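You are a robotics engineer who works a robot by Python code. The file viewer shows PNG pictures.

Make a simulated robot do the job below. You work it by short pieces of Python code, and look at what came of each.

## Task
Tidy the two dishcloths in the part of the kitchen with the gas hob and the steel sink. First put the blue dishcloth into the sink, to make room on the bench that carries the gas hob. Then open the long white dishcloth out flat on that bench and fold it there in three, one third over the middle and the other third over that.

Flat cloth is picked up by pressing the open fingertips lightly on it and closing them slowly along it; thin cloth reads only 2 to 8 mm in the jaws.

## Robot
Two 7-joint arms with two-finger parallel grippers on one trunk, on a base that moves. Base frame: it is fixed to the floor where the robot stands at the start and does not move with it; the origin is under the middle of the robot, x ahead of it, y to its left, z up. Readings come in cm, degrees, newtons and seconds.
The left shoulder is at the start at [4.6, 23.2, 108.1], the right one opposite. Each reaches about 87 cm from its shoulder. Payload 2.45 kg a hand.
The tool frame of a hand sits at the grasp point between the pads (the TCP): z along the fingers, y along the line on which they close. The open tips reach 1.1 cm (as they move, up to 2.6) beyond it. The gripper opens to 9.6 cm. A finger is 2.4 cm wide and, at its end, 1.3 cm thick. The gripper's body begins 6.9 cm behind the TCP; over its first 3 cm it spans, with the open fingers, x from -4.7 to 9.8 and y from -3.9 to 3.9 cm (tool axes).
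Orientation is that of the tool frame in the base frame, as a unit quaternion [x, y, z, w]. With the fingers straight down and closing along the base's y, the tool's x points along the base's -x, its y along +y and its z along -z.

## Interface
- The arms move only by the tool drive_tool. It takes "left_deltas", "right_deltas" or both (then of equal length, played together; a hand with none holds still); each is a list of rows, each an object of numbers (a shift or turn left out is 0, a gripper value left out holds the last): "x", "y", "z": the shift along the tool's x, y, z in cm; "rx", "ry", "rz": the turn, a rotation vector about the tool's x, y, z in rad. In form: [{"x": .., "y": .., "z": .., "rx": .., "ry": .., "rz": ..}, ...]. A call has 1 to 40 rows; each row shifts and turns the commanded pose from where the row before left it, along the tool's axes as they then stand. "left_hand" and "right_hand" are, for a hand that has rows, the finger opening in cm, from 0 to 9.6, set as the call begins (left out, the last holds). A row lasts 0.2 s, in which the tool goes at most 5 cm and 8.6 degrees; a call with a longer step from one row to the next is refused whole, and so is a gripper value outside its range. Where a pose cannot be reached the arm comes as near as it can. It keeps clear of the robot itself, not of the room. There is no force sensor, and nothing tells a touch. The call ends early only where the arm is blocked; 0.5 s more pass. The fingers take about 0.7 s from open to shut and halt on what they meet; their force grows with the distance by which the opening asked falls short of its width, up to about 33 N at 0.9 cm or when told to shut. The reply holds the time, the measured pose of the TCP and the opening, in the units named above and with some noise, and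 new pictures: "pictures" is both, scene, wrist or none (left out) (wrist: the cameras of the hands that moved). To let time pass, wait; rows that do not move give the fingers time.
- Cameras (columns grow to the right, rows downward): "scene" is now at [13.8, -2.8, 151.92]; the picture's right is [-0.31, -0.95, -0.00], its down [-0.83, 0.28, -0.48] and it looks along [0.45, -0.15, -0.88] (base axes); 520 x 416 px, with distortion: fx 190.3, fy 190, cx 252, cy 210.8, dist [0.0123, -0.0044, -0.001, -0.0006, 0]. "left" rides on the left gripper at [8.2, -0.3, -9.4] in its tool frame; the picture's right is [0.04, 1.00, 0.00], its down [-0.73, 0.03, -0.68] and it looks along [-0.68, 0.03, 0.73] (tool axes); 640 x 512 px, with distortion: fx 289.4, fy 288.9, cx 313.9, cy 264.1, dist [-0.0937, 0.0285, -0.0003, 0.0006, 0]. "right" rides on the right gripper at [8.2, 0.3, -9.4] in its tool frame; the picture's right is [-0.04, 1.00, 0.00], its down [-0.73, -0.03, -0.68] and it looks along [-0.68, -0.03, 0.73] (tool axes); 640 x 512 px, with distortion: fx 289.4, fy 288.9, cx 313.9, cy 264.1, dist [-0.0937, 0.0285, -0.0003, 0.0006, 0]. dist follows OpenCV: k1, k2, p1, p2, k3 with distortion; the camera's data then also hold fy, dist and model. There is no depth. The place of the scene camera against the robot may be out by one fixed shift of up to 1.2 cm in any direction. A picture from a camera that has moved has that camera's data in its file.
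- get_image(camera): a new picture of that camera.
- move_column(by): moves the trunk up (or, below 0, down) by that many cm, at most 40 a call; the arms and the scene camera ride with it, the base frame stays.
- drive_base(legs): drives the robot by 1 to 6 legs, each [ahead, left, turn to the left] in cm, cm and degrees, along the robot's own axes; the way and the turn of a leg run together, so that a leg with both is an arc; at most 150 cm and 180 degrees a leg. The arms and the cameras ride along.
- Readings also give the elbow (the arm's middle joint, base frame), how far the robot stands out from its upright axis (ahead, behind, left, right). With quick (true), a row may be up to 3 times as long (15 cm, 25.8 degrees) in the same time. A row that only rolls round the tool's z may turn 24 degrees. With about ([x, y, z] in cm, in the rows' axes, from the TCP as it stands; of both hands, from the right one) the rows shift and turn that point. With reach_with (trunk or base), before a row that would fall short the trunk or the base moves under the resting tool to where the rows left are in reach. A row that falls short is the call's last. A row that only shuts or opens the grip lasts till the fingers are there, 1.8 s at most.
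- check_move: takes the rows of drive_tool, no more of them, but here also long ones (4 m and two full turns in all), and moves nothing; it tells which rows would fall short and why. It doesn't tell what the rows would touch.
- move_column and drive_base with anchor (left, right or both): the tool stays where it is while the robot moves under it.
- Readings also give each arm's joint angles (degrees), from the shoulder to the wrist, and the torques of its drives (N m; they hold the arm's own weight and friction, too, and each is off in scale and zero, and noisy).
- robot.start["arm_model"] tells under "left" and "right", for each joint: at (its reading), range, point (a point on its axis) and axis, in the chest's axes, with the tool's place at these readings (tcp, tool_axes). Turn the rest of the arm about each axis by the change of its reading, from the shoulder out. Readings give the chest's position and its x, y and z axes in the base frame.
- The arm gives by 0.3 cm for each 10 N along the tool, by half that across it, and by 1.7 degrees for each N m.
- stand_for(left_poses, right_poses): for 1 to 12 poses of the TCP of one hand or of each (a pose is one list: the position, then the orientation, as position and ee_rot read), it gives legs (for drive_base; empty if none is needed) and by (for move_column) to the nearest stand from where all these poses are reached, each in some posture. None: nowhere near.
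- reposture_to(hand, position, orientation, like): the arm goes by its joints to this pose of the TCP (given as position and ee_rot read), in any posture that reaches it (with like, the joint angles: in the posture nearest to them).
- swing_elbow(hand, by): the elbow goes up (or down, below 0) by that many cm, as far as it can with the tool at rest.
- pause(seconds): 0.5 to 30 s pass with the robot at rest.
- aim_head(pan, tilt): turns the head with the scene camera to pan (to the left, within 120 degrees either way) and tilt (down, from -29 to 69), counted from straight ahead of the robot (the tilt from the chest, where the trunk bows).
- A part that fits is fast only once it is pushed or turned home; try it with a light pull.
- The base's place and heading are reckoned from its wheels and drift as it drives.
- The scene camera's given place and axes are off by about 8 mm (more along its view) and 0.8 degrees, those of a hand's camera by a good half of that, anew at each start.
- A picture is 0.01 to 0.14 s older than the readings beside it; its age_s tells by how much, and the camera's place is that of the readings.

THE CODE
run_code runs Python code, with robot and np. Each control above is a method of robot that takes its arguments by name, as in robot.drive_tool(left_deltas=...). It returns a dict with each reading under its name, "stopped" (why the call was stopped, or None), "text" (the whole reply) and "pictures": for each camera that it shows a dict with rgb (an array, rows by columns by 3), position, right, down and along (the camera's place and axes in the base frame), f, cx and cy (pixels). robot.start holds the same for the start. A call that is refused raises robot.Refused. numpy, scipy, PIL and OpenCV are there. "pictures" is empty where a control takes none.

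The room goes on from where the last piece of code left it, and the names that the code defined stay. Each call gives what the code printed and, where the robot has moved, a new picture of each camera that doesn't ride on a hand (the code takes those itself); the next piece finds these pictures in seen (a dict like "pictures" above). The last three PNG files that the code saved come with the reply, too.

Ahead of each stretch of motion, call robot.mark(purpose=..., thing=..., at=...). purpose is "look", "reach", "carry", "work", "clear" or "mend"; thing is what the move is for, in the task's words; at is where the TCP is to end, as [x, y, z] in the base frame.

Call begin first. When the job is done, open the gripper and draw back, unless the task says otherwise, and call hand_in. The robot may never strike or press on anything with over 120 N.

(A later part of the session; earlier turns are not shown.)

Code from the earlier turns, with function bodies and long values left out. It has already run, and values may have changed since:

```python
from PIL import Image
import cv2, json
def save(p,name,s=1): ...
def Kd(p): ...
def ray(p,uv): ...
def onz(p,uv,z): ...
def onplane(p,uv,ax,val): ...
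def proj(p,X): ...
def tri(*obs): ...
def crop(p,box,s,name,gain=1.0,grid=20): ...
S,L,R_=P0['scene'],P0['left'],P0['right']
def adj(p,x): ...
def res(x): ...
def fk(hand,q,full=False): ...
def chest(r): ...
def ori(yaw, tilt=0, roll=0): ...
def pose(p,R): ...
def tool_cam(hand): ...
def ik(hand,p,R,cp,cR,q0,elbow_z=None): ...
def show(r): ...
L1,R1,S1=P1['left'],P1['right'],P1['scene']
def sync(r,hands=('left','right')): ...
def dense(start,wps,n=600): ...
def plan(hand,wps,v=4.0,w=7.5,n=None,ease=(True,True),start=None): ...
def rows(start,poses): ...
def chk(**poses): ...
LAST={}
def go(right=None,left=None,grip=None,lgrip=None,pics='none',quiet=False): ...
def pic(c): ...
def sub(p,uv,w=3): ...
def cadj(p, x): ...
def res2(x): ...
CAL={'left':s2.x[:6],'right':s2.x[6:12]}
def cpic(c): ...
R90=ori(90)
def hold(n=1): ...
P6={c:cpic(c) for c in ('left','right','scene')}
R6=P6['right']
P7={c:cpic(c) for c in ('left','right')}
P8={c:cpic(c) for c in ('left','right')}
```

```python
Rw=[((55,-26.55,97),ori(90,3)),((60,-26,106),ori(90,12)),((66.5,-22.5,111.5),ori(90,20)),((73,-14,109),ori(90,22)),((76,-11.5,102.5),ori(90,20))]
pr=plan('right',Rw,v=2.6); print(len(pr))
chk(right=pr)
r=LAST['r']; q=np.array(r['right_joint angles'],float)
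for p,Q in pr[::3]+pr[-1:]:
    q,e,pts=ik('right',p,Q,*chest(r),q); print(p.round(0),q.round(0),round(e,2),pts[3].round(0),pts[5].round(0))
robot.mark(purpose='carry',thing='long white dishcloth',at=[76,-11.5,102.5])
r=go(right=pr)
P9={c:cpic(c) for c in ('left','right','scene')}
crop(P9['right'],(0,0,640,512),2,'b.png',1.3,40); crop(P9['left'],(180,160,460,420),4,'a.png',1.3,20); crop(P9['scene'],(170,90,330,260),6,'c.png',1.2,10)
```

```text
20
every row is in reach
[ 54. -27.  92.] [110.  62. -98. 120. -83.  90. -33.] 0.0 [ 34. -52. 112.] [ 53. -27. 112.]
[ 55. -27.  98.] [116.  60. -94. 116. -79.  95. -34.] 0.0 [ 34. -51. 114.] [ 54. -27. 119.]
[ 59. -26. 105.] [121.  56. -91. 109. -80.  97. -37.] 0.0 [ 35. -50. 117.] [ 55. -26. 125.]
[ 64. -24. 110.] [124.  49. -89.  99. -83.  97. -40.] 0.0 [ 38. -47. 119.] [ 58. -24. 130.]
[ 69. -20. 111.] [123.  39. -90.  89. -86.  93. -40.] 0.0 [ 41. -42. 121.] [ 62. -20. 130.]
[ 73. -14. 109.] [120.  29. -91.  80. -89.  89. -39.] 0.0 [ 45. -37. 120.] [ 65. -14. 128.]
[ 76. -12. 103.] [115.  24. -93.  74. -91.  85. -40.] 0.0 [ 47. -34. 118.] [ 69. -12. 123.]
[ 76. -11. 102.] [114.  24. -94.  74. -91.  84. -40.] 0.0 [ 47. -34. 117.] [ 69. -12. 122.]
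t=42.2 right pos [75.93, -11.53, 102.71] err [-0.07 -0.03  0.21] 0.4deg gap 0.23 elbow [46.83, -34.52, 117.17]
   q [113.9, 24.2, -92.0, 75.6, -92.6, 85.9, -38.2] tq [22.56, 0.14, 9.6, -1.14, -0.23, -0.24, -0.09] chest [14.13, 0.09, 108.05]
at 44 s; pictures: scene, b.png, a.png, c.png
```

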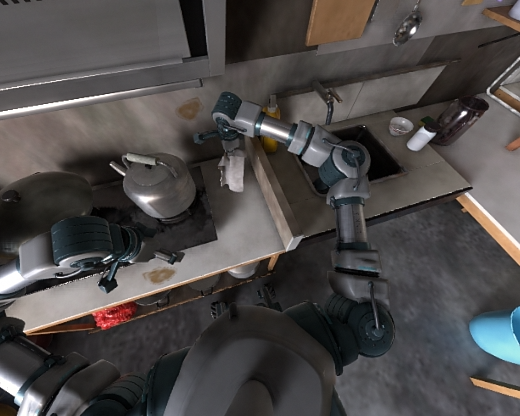

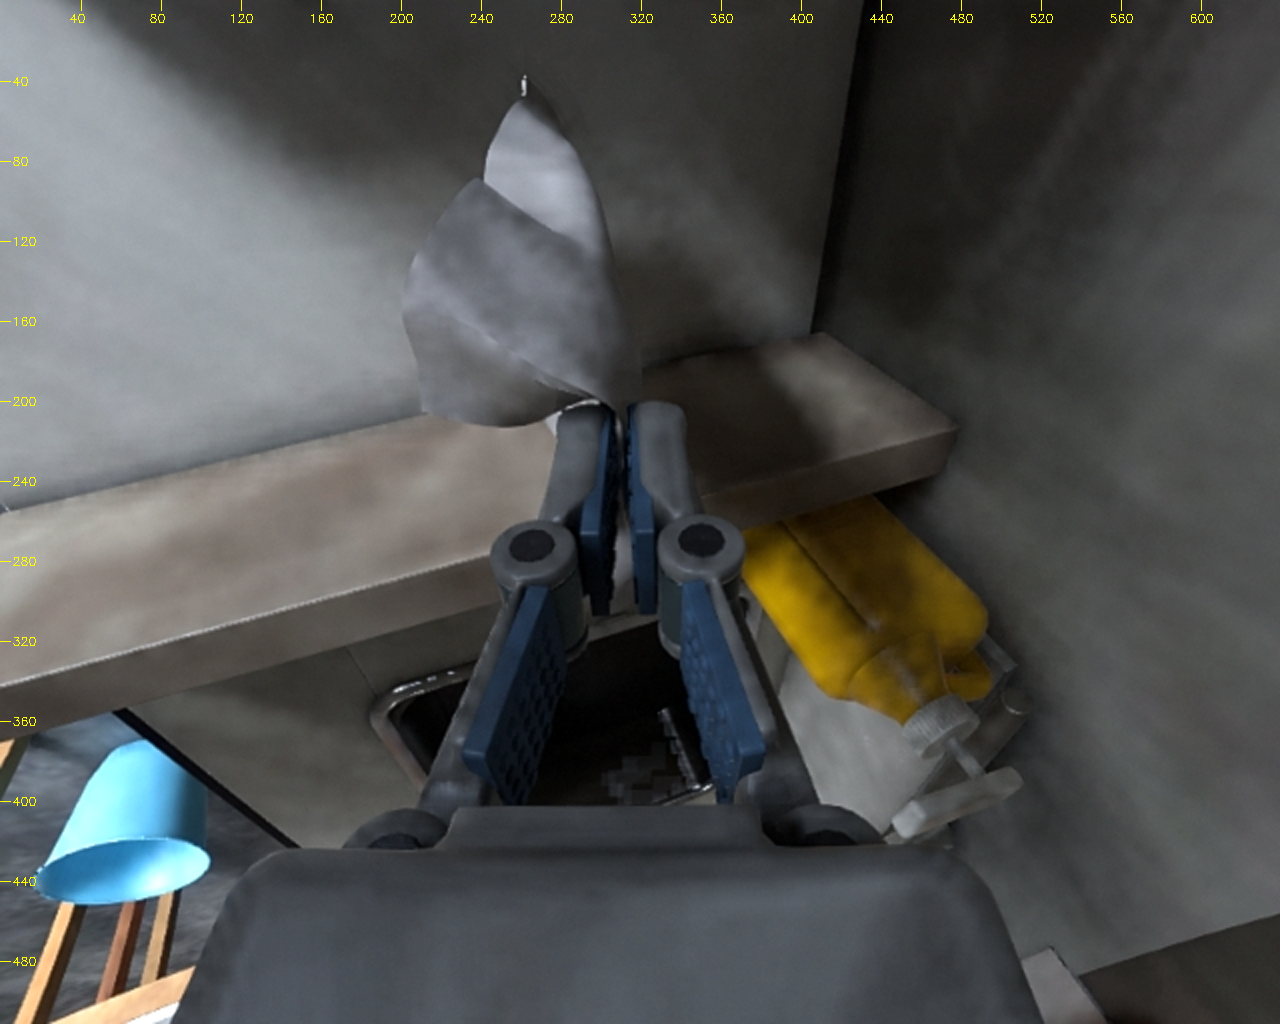

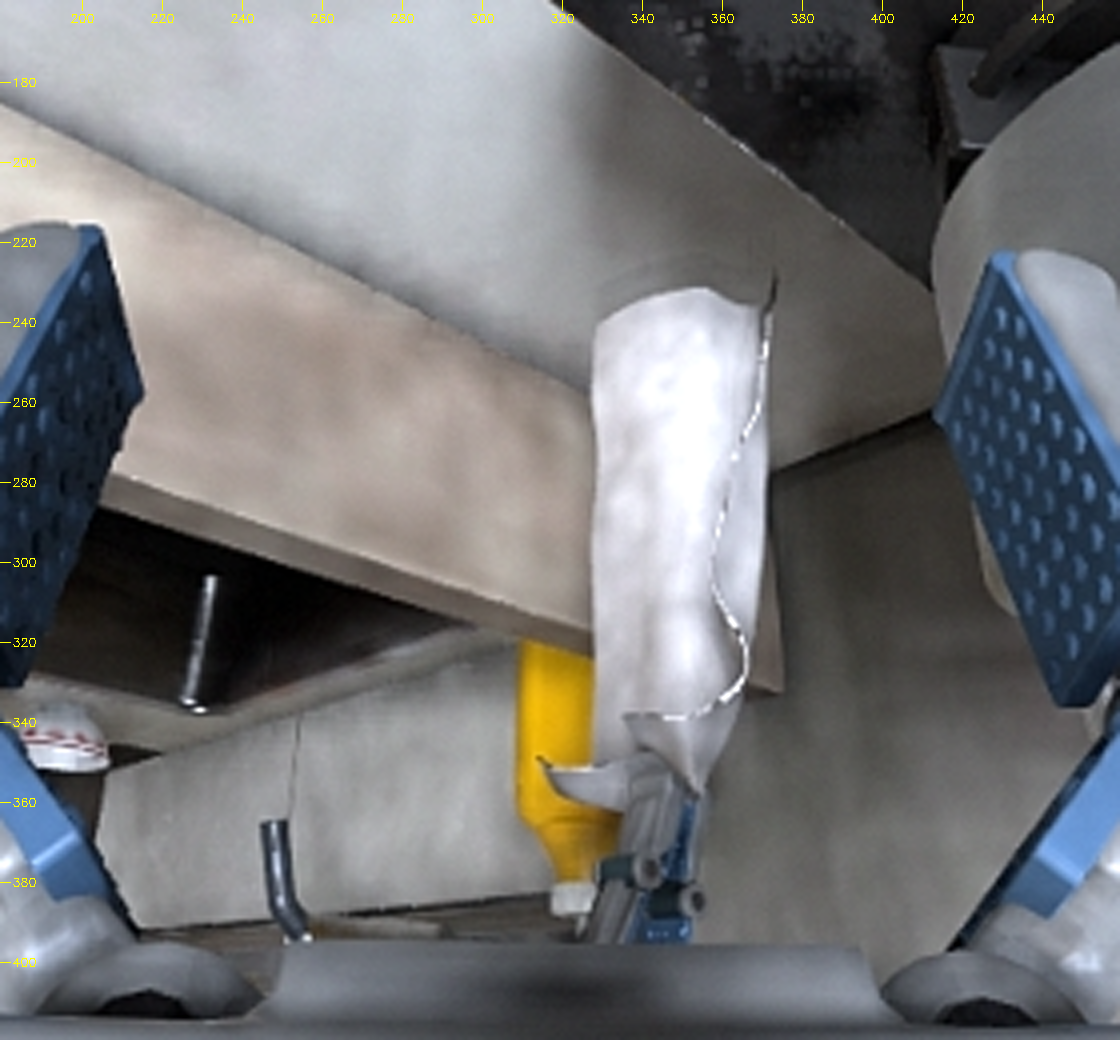

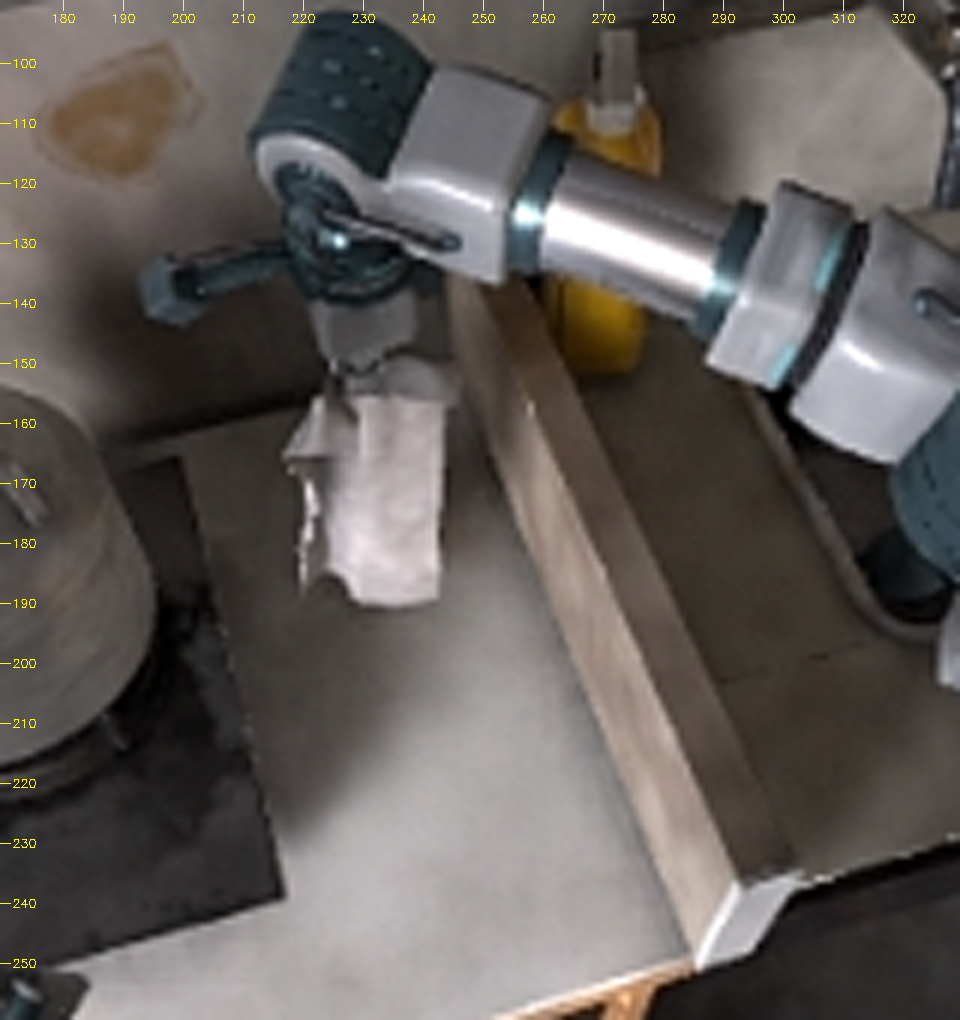

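```python
L9,R9,S9=P9['left'],P9['right'],P9['scene']
print('BL',tri((L9,(373,227)),(R9,(261,37)),(S9,(219.7,189))),tri((L9,(373,227)),(R9,(261,37))))
print('BR',tri((L9,(328,240.5)),(S9,(242.3,189))))
print('Bmid',tri((L9,(355,231.5)),(S9,(229,190))))
print('TL',tri((L9,(335,338)),(R9,(210,205)),(S9,(217,166))))
```

```text
BL (array([80.36, -5.61, 74.47]), [0.88, 0.66, 0.71]) (array([80.68, -6.1 , 74.19]), [0.66, 0.66])
BR (array([ 75.92, -15.48,  75.37]), [0.11, 0.11])
Bmid (array([77.35, -9.09, 75.49]), [0.04, 0.04])
TL (array([71.91, -8.05, 99.54]), [1.64, 1.99, 2.46])
at 44 s; pictures: none, as the robot has not moved
```

```python
ZC=72.25
def tipp(x,y,h,tilt=0,yaw=90):
    Rr=ori(yaw,tilt); return (np.array([x,y,ZC+h])-2.52*Rr.apply([0,0,1]),Rr)
Rw=[tipp(74.3,-11.5,24.6,18),tipp(68,-11.5,19.3,14),tipp(61,-11.5,12.8,8),tipp(55,-11.5,6.8,3),tipp(51,-11.5,2.2,0),tipp(50,-11.5,1.0,0)]
pr=plan('right',Rw,v=2.0); print(len(pr))
robot.mark(purpose='work',thing='long white dishcloth',at=[50,-11.5,75.8])
r=go(right=pr)
P10={c:cpic(c) for c in ('left','right','scene')}
crop(P10['right'],(0,0,640,512),2,'b.png',1.3,40); crop(P10['left'],(180,100,420,320),5,'a.png',1.3,20); crop(P10['scene'],(190,150,310,270),8,'c.png',1.2,10)
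```

```text
21
t=49.9 right pos [49.92, -11.67, 75.86] err [-0.08 -0.17  0.09] 0.3deg gap 0.23 elbow [44.29, -42.23, 104.67]
   q [91.9, 38.0, -105.0, 121.2, -103.4, 76.6, -4.4] tq [16.06, -0.13, 8.73, 1.13, -0.05, -0.05, -0.04] chest [13.95, 0.04, 108.4]
at 50 s; pictures: scene, b.png, a.png, c.png
```

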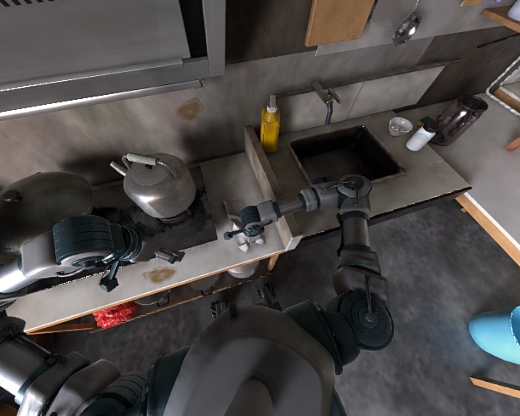

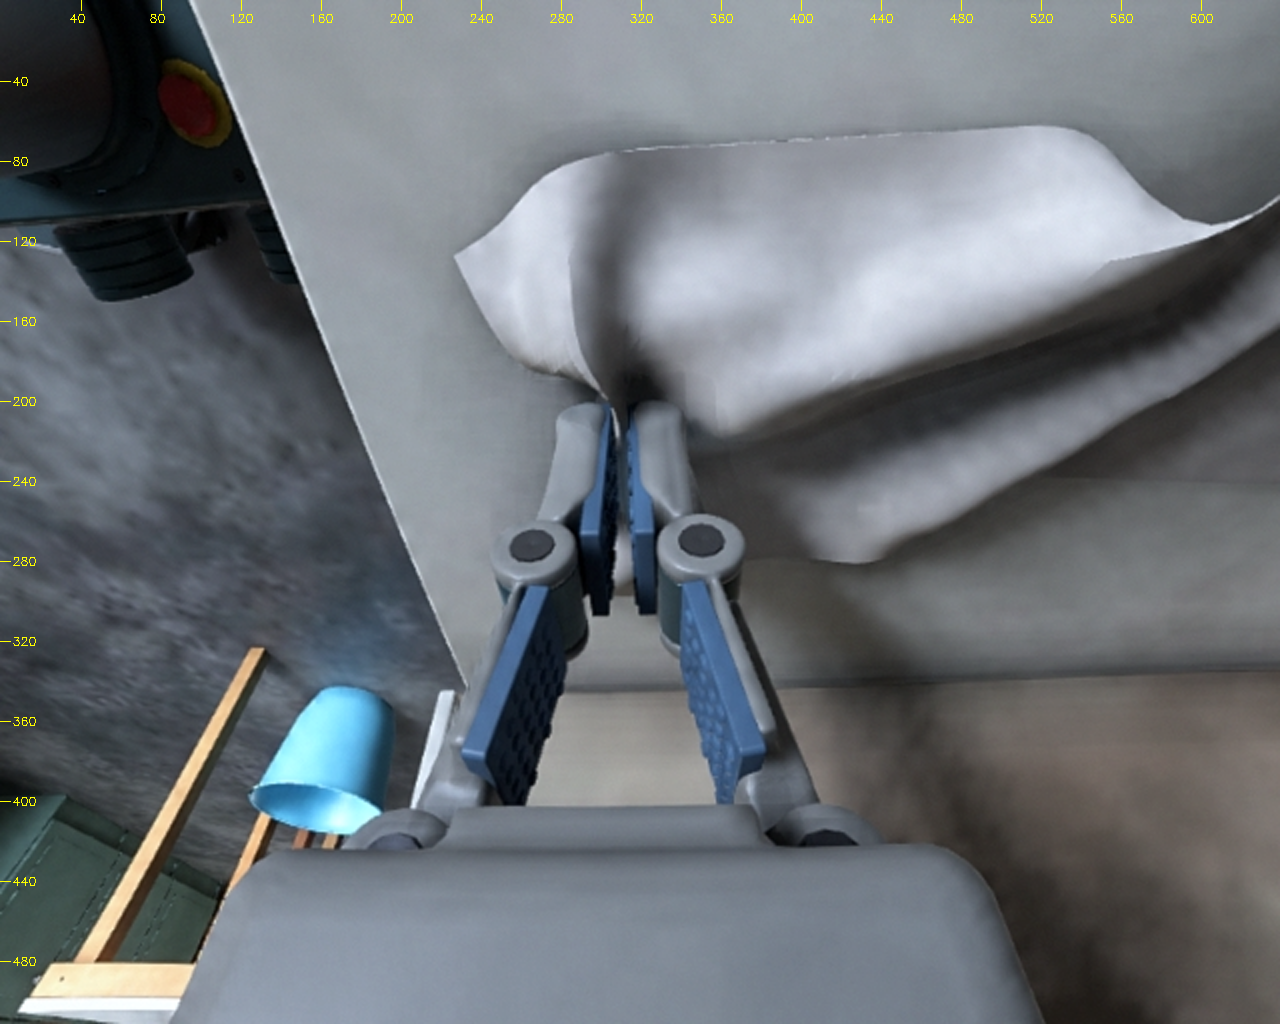

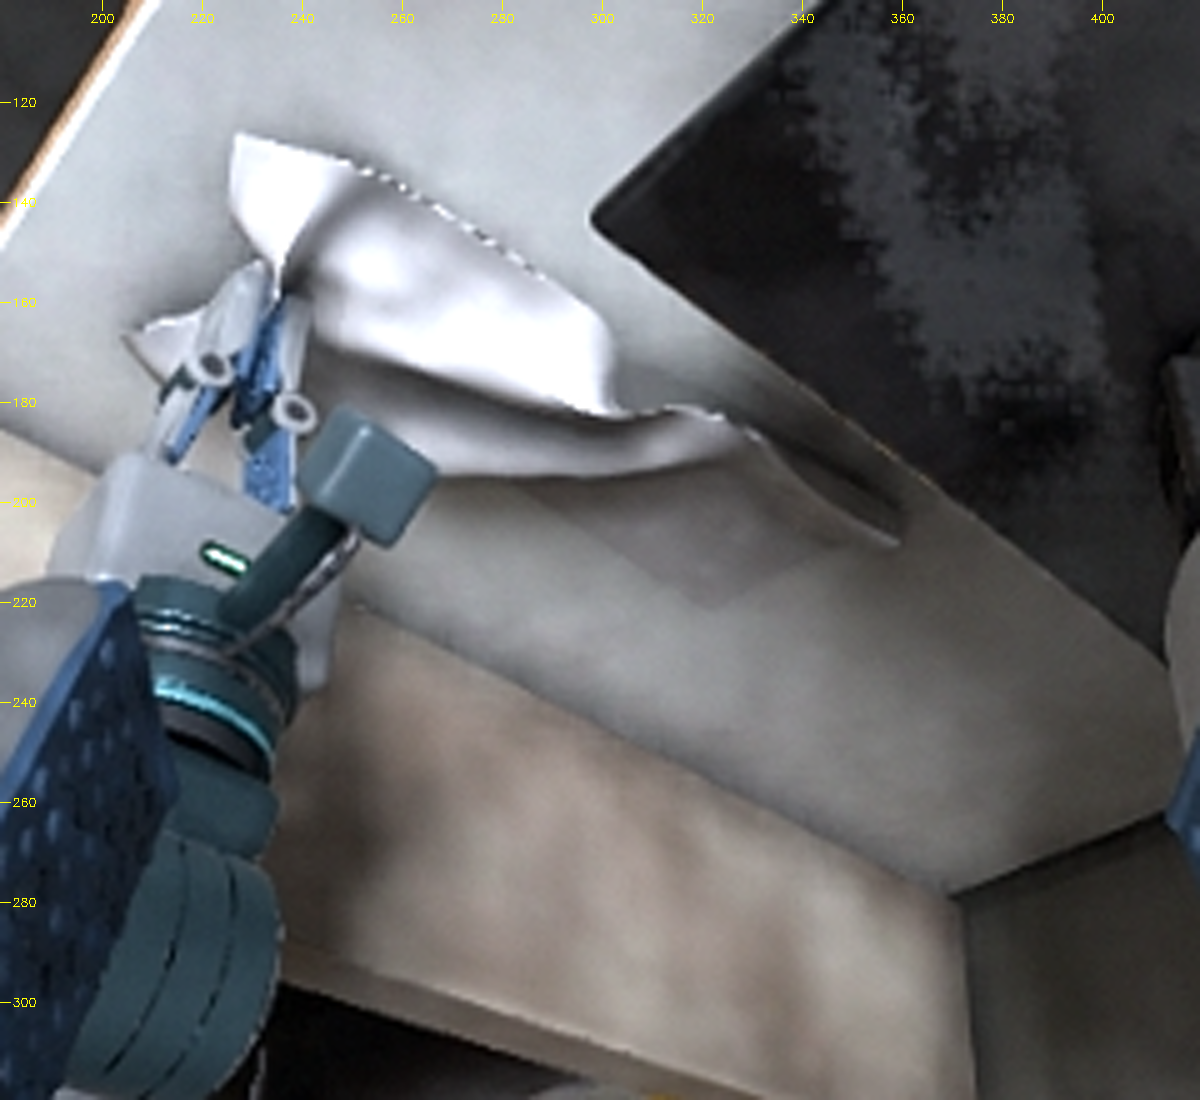

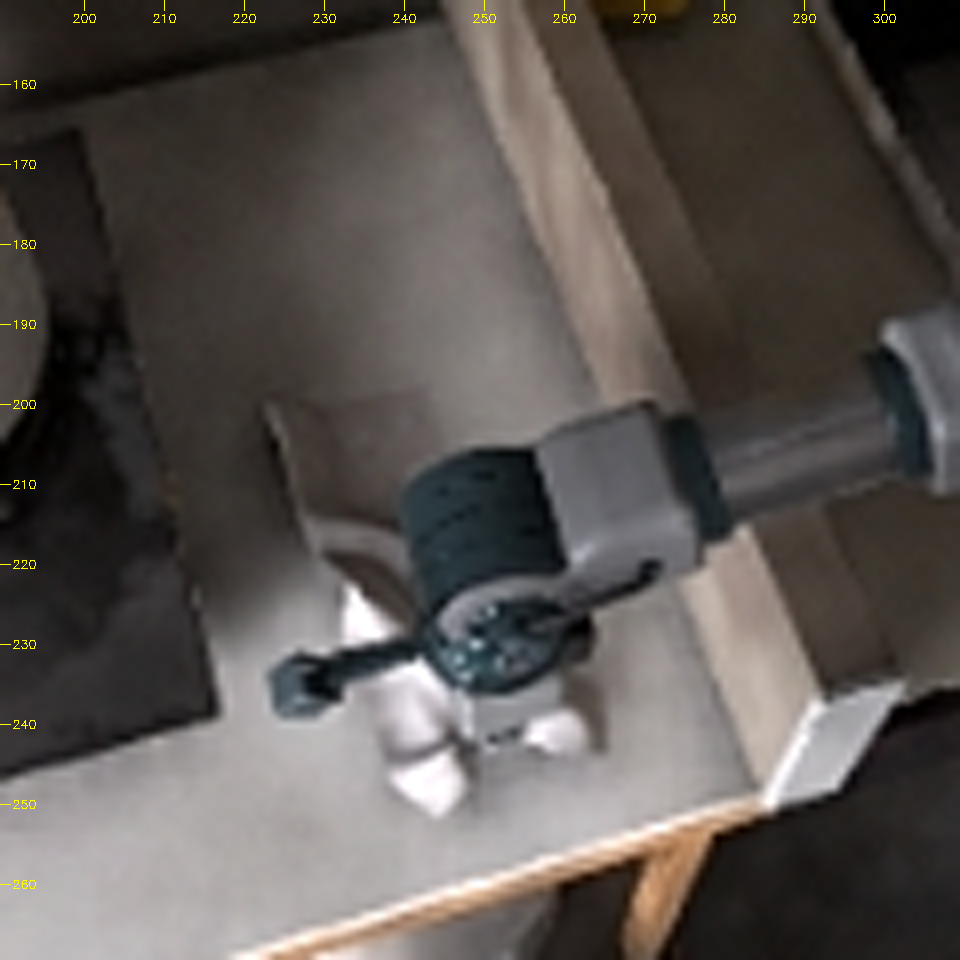

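```python
def ortho(p,z=72.2,xr=(40,84),yr=(-26,4),s=24,gain=None,gamma=1.0,grid=True):
    xs=np.arange(xr[1],xr[0],-1/s); ys=np.arange(yr[1],yr[0],-1/s)
    Xg,Yg=np.meshgrid(xs,ys,indexing='ij'); Pn=np.c_[Xg.ravel(),Yg.ravel(),np.full(Xg.size,z)]
    c=(Pn-p['position'])@np.array([p['right'],p['down'],p['along']]).T
    K,d=Kd(p); a=c[:,0]/c[:,2]; b=c[:,1]/c[:,2]; r2=a*a+b*b; k=1+d[0]*r2+d[1]*r2*r2
    u=K[0,0]*(a*k+2*d[2]*a*b+d[3]*(r2+2*a*a))+K[0,2]; v=K[1,1]*(b*k+d[2]*(r2+2*b*b)+2*d[3]*a*b)+K[1,2]
    u[c[:,2]<=0]=-10
    im=cv2.remap(p['rgb'],u.reshape(Xg.shape).astype(np.float32),v.reshape(Xg.shape).astype(np.float32),cv2.INTER_CUBIC)
    f=im.astype(float)/255
    if gain: f=np.clip(f*gain,0,1)
    im=(f**gamma*255).astype(np.uint8).copy()
    if grid:
        for x in range(int(np.ceil(xr[0]/5))*5,int(xr[1]),5):
            Y=int((xr[1]-x)*s); cv2.line(im,(0,Y),(12,Y),(255,255,0),1); cv2.putText(im,str(x),(14,Y+4),0,.45,(255,255,0),1)
            for y in range(int(np.ceil(yr[0]/5))*5,int(yr[1]),5): cv2.circle(im,(int((yr[1]-y)*s),Y),1,(255,0,0),-1)
        for y in range(int(np.ceil(yr[0]/5))*5,int(yr[1]),5):
            X=int((yr[1]-y)*s); cv2.line(im,(X,0),(X,12),(255,255,0),1); cv2.putText(im,str(y),(X-12,26),0,.45,(255,255,0),1)
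    return im
def avg(c,n=6):
    ps=[cpic(c) for i in range(n)]; p=dict(ps[-1]); p['rgb']=np.mean([q['rgb'].astype(float) for q in ps],0).round().astype(np.uint8)
    p['position']=np.mean([q['position'] for q in ps],0); return p
def clahe(im,cl=3.0):
    lab=cv2.cvtColor(im,cv2.COLOR_RGB2LAB); lab[...,0]=cv2.createCLAHE(cl,(4,4)).apply(lab[...,0]); return cv2.cvtColor(lab,cv2.COLOR_LAB2RGB)
La=avg('left'); Ra=avg('right',3); Sa=avg('scene',3)
Image.fromarray(np.hstack([clahe(ortho(La)),clahe(ortho(Ra))])).save('a.png')
crop(La,(270,150,380,240),10,'b.png',1.7,10)
```

```text
at 50 s; pictures: a.png, b.png
```

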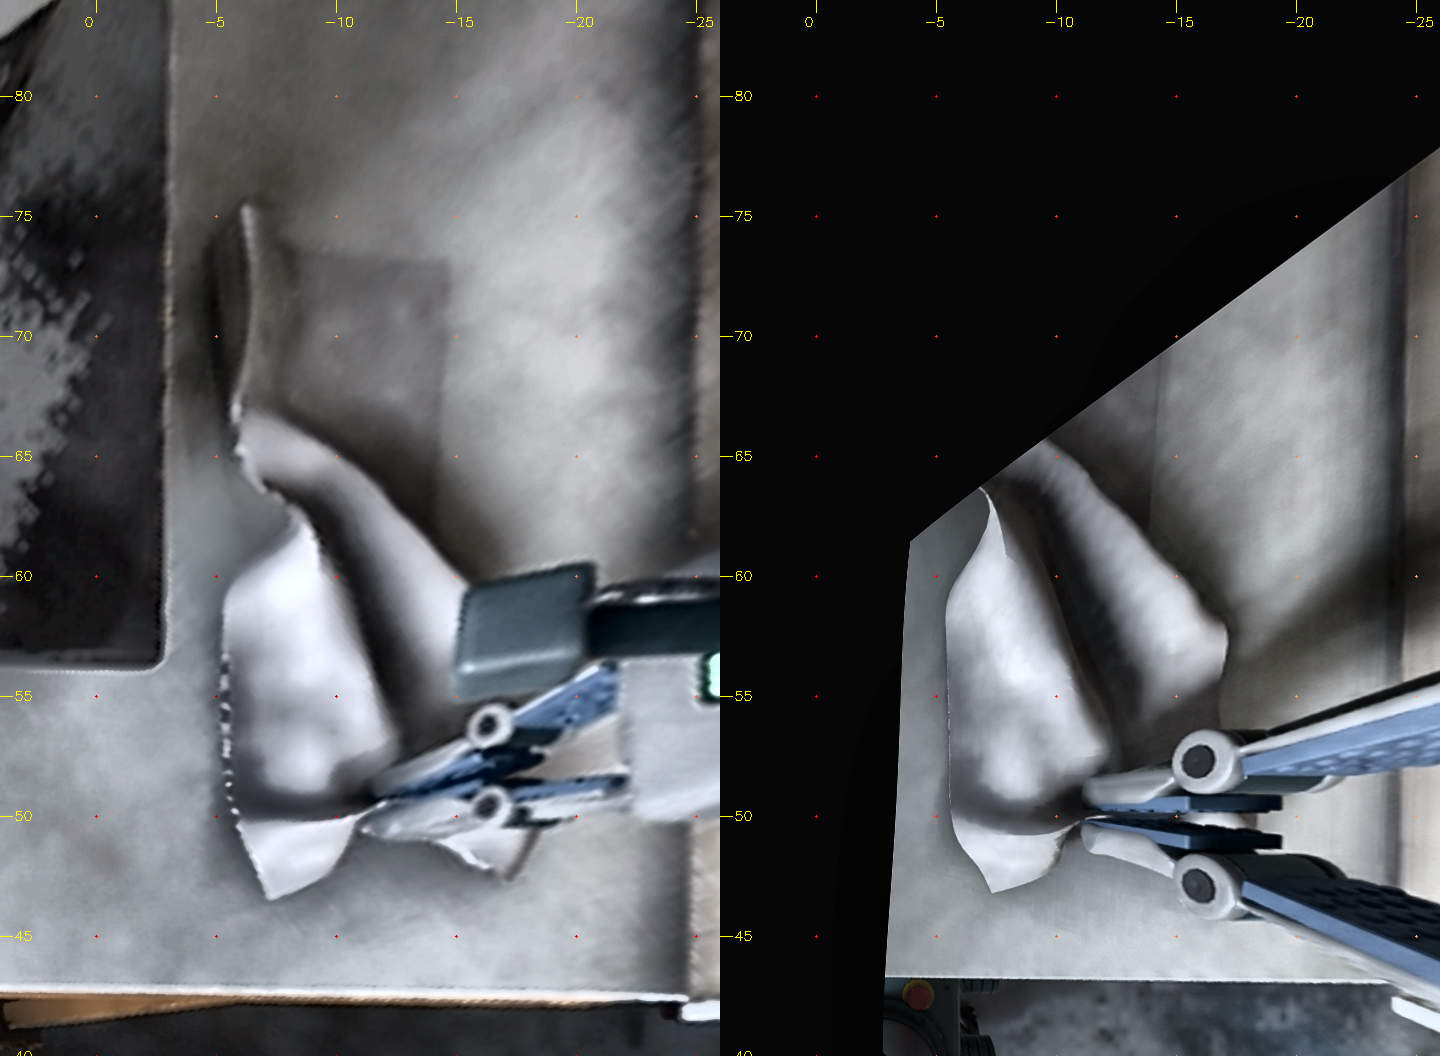

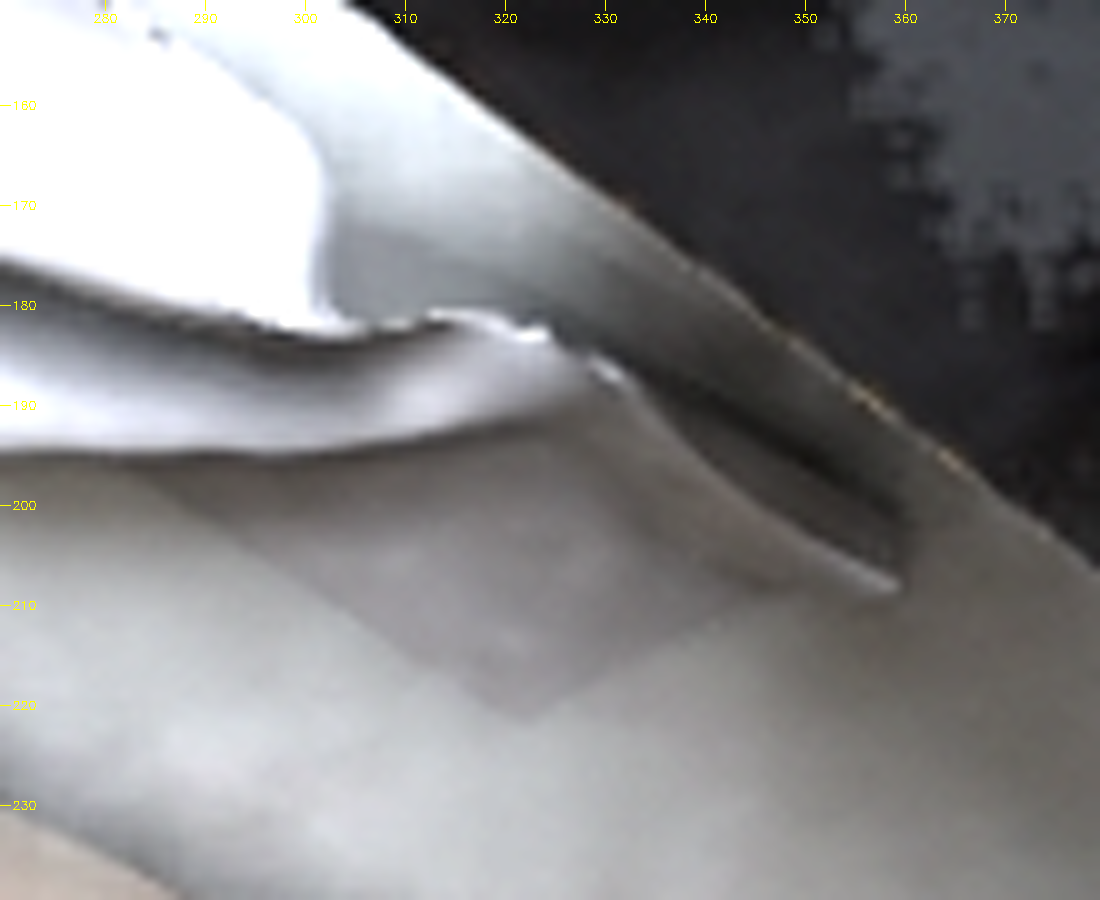

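```python
robot.mark(purpose='work',thing='long white dishcloth',at=[45.5,-11.5,75.8])
r=go(right=plan('right',[tipp(45.5,-11.5,1.0)],v=1.2))
def look(n=4,xr=(38,82),name='a.png'):
    La=avg('left',n); Ra=avg('right',2)
    Image.fromarray(np.hstack([clahe(ortho(La,xr=xr)),clahe(ortho(Ra,xr=xr))])).save(name)
    return La,Ra
La,Ra=look()
crop(La,(180,100,400,260),5,'b.png',1.3,20)
```

```text
t=51.6 right pos [45.46, -11.47, 75.84] err [-0.04  0.03  0.07] 0.3deg gap 0.23 elbow [44.09, -42.52, 104.69]
   q [92.2, 38.9, -107.0, 129.6, -106.4, 77.1, 3.4] tq [14.83, 0.7, 7.88, 2.09, 0.01, -0.03, -0.04] chest [13.93, 0.06, 108.06]
at 52 s; pictures: scene, a.png, b.png
```

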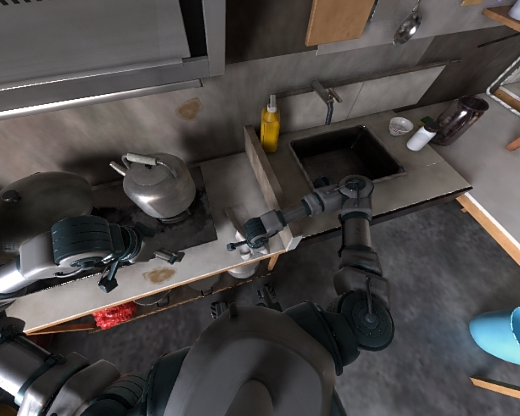

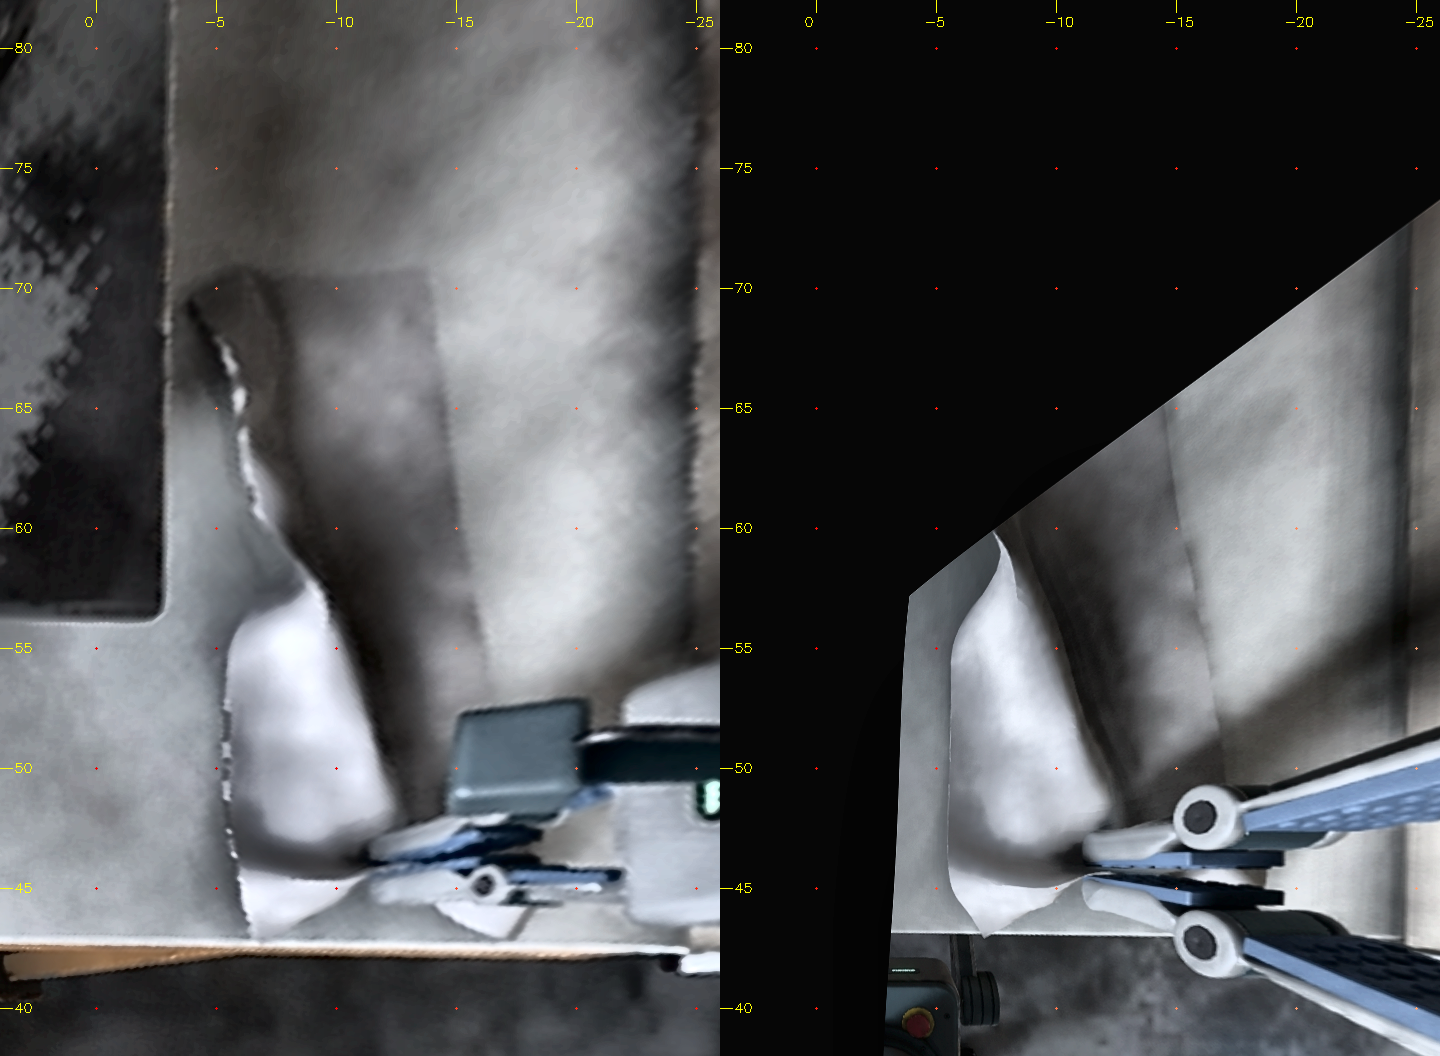

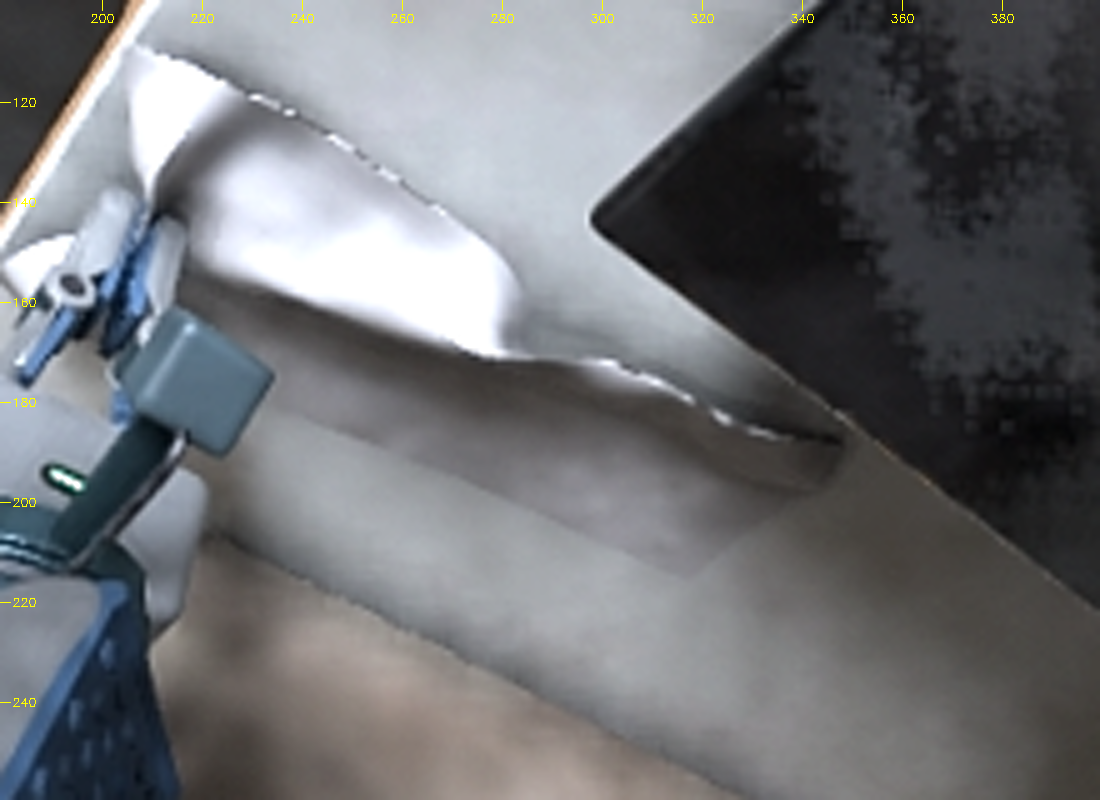

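```python
robot.mark(purpose='clear',thing='long white dishcloth',at=[54,-11,87])
r=go(right=hold(2),grip=5.0,quiet=True)
r=go(right=plan('right',[tipp(46,-11.5,6),tipp(54,-11,13)],v=3.5),grip=4.0)
La,Ra=look()
crop(La,(180,80,400,260),5,'b.png',1.3,20); crop(Ra,(0,0,640,400),2,'c.png',1.3,40)
```

```text
t=52.5 right pos [45.43, -11.52, 75.84] err [-0.07 -0.02  0.07] 0.2deg gap 4.97 elbow [44.09, -42.52, 104.69]
t=54.4 right pos [53.95, -11.09, 88.02] err [-0.05 -0.09  0.25] 0.2deg gap 4.0 elbow [44.61, -41.79, 111.41]
   q [103.6, 37.3, -96.1, 116.6, -86.6, 85.7, -10.8] tq [17.85, 0.16, 9.49, -0.18, -0.06, 0.01, -0.06] chest [13.93, 0.09, 108.19]
at 54 s; pictures: scene, a.png, b.png, c.png
```

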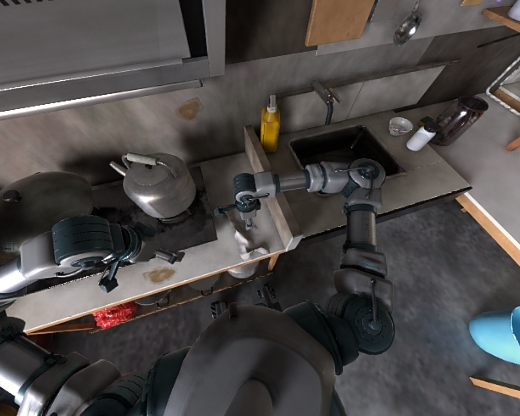

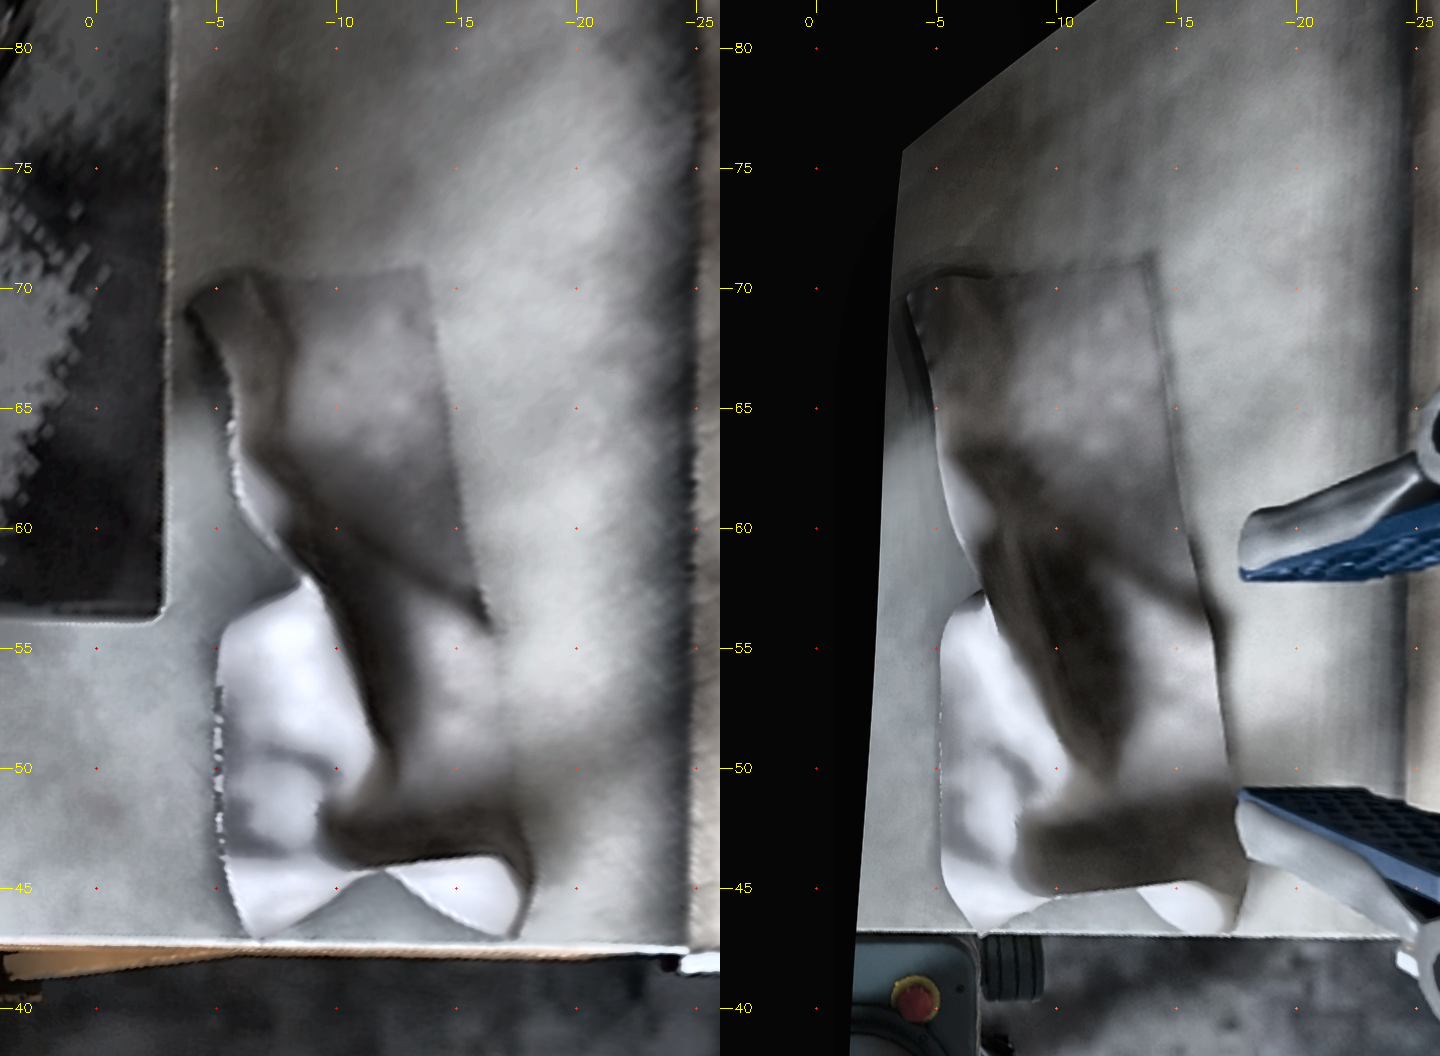

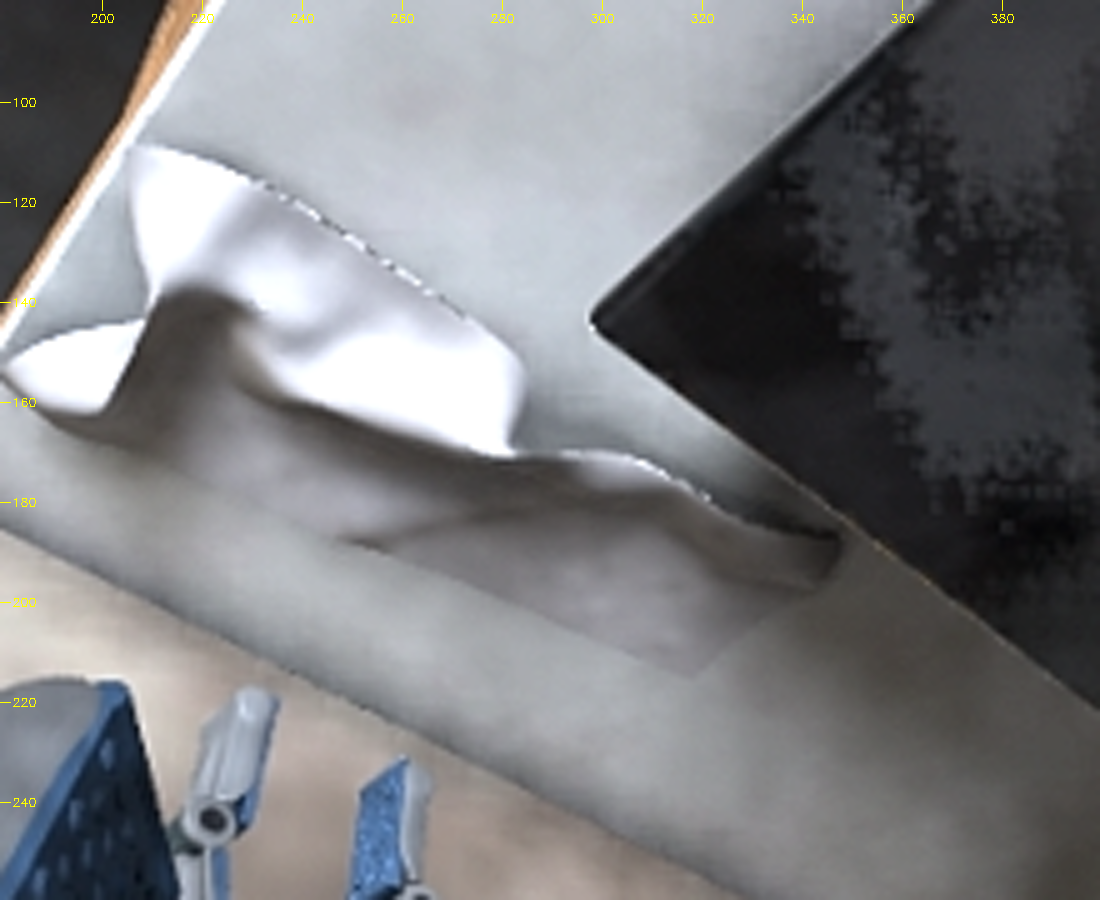

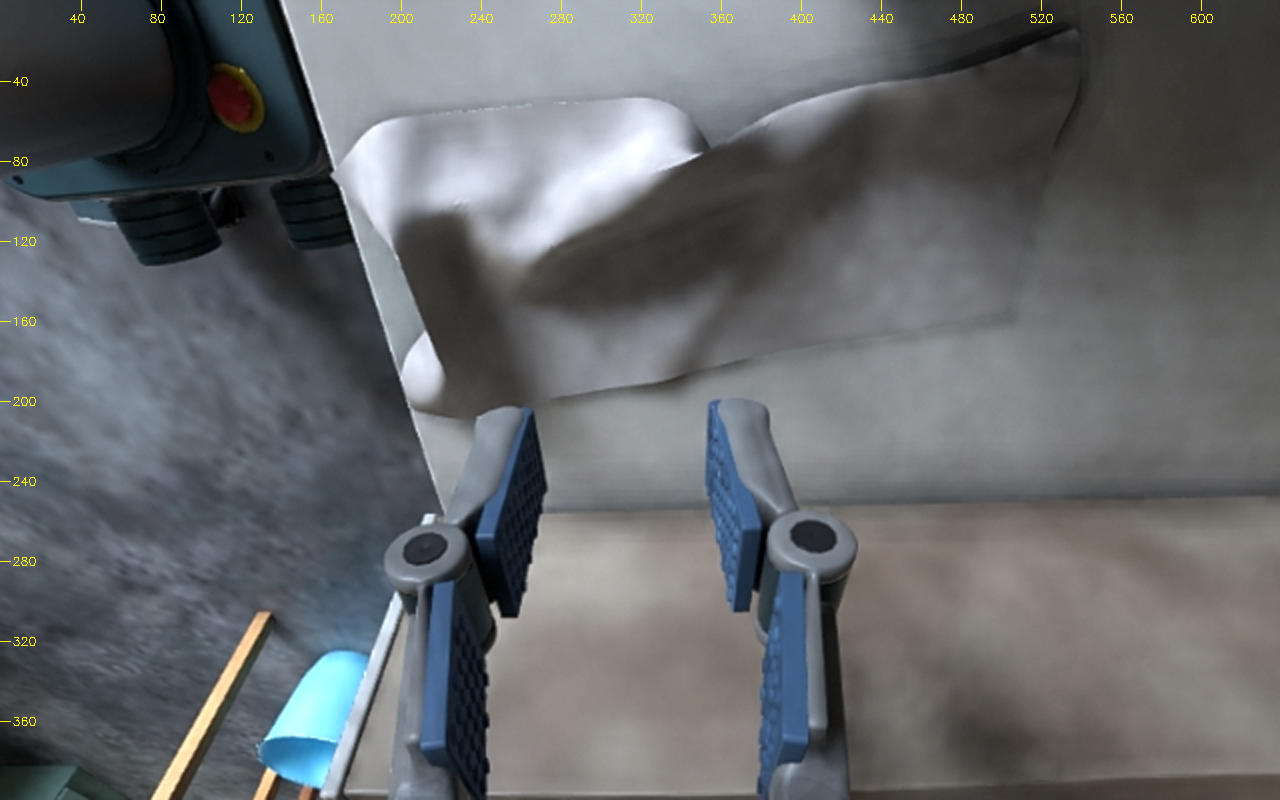

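```python
def curve_tri(pa,ca,pb,cb):
    cb=np.array(cb,float); t=np.r_[0,np.cumsum(np.linalg.norm(np.diff(cb,axis=0),axis=1))]
    tt=np.linspace(0,t[-1],300); cbd=np.c_[np.interp(tt,t,cb[:,0]),np.interp(tt,t,cb[:,1])]
    rb=np.array([ray(pb,u)[1] for u in cbd]); ob=pb['position']
    for uv in ca:
        o,v=ray(pa,uv); n=np.cross(v,ob-o); n/=np.linalg.norm(n); e=rb@n
        idx=[i for i in range(len(e)-1) if e[i]*e[i+1]<=0] or [int(np.argmin(abs(e)))]
        print(uv,[tri((pa,uv),(pb,cbd[i]))[0].tolist() for i in idx])
print('FL corner',tri((La,(348,186.5)),(Ra,(538,14))))
print('FR corner',tri((La,(317,214.5)),(Ra,(505,158))))
print('NL corner',tri((La,(206,108.5)),(Ra,(166,87))))
curve_tri(La,[(283,150),(282,170),(296,170),(306,171.5),(315,176),(322,180),(331,184),(340,186)],Ra,[(320,49),(335,53),(348,66),(354,73),(370,63),(400,50),(430,42),(460,38),(490,30),(520,19),(538,14)])
Image.fromarray(clahe(cv2.resize(Ra['rgb'][0:190,400:580],None,fx=6,fy=6,interpolation=cv2.INTER_CUBIC),4)).save('b.png')
Image.fromarray(clahe(cv2.resize(La['rgb'][150:230,270:370],None,fx=11,fy=11,interpolation=cv2.INTER_CUBIC),4)).save('a.png')
crop(avg('scene',4),(205,185,285,265),12,'c.png',1.3,10)
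```

```text
FL corner (array([69.72, -3.81, 71.84]), [0.18, 0.18])
FR corner (array([ 71.38, -14.08,  71.61]), [0.23, 0.23])
NL corner (array([42.91, -6.86, 71.86]), [0.02, 0.02])
(283, 150) [[55.66, -5.43, 71.74]]
(282, 170) [[55.63, -5.0, 76.74]]
(296, 170) [[58.86, -5.86, 73.7]]
(306, 171.5) [[60.6, -5.36, 73.18]]
(315, 176) [[62.33, -4.99, 73.31]]
(322, 180) [[63.84, -4.85, 73.31]]
(331, 184) [[65.75, -4.54, 73.2]]
(340, 186) [[67.65, -4.14, 72.7]]
at 54 s; pictures: b.png, a.png, c.png
```

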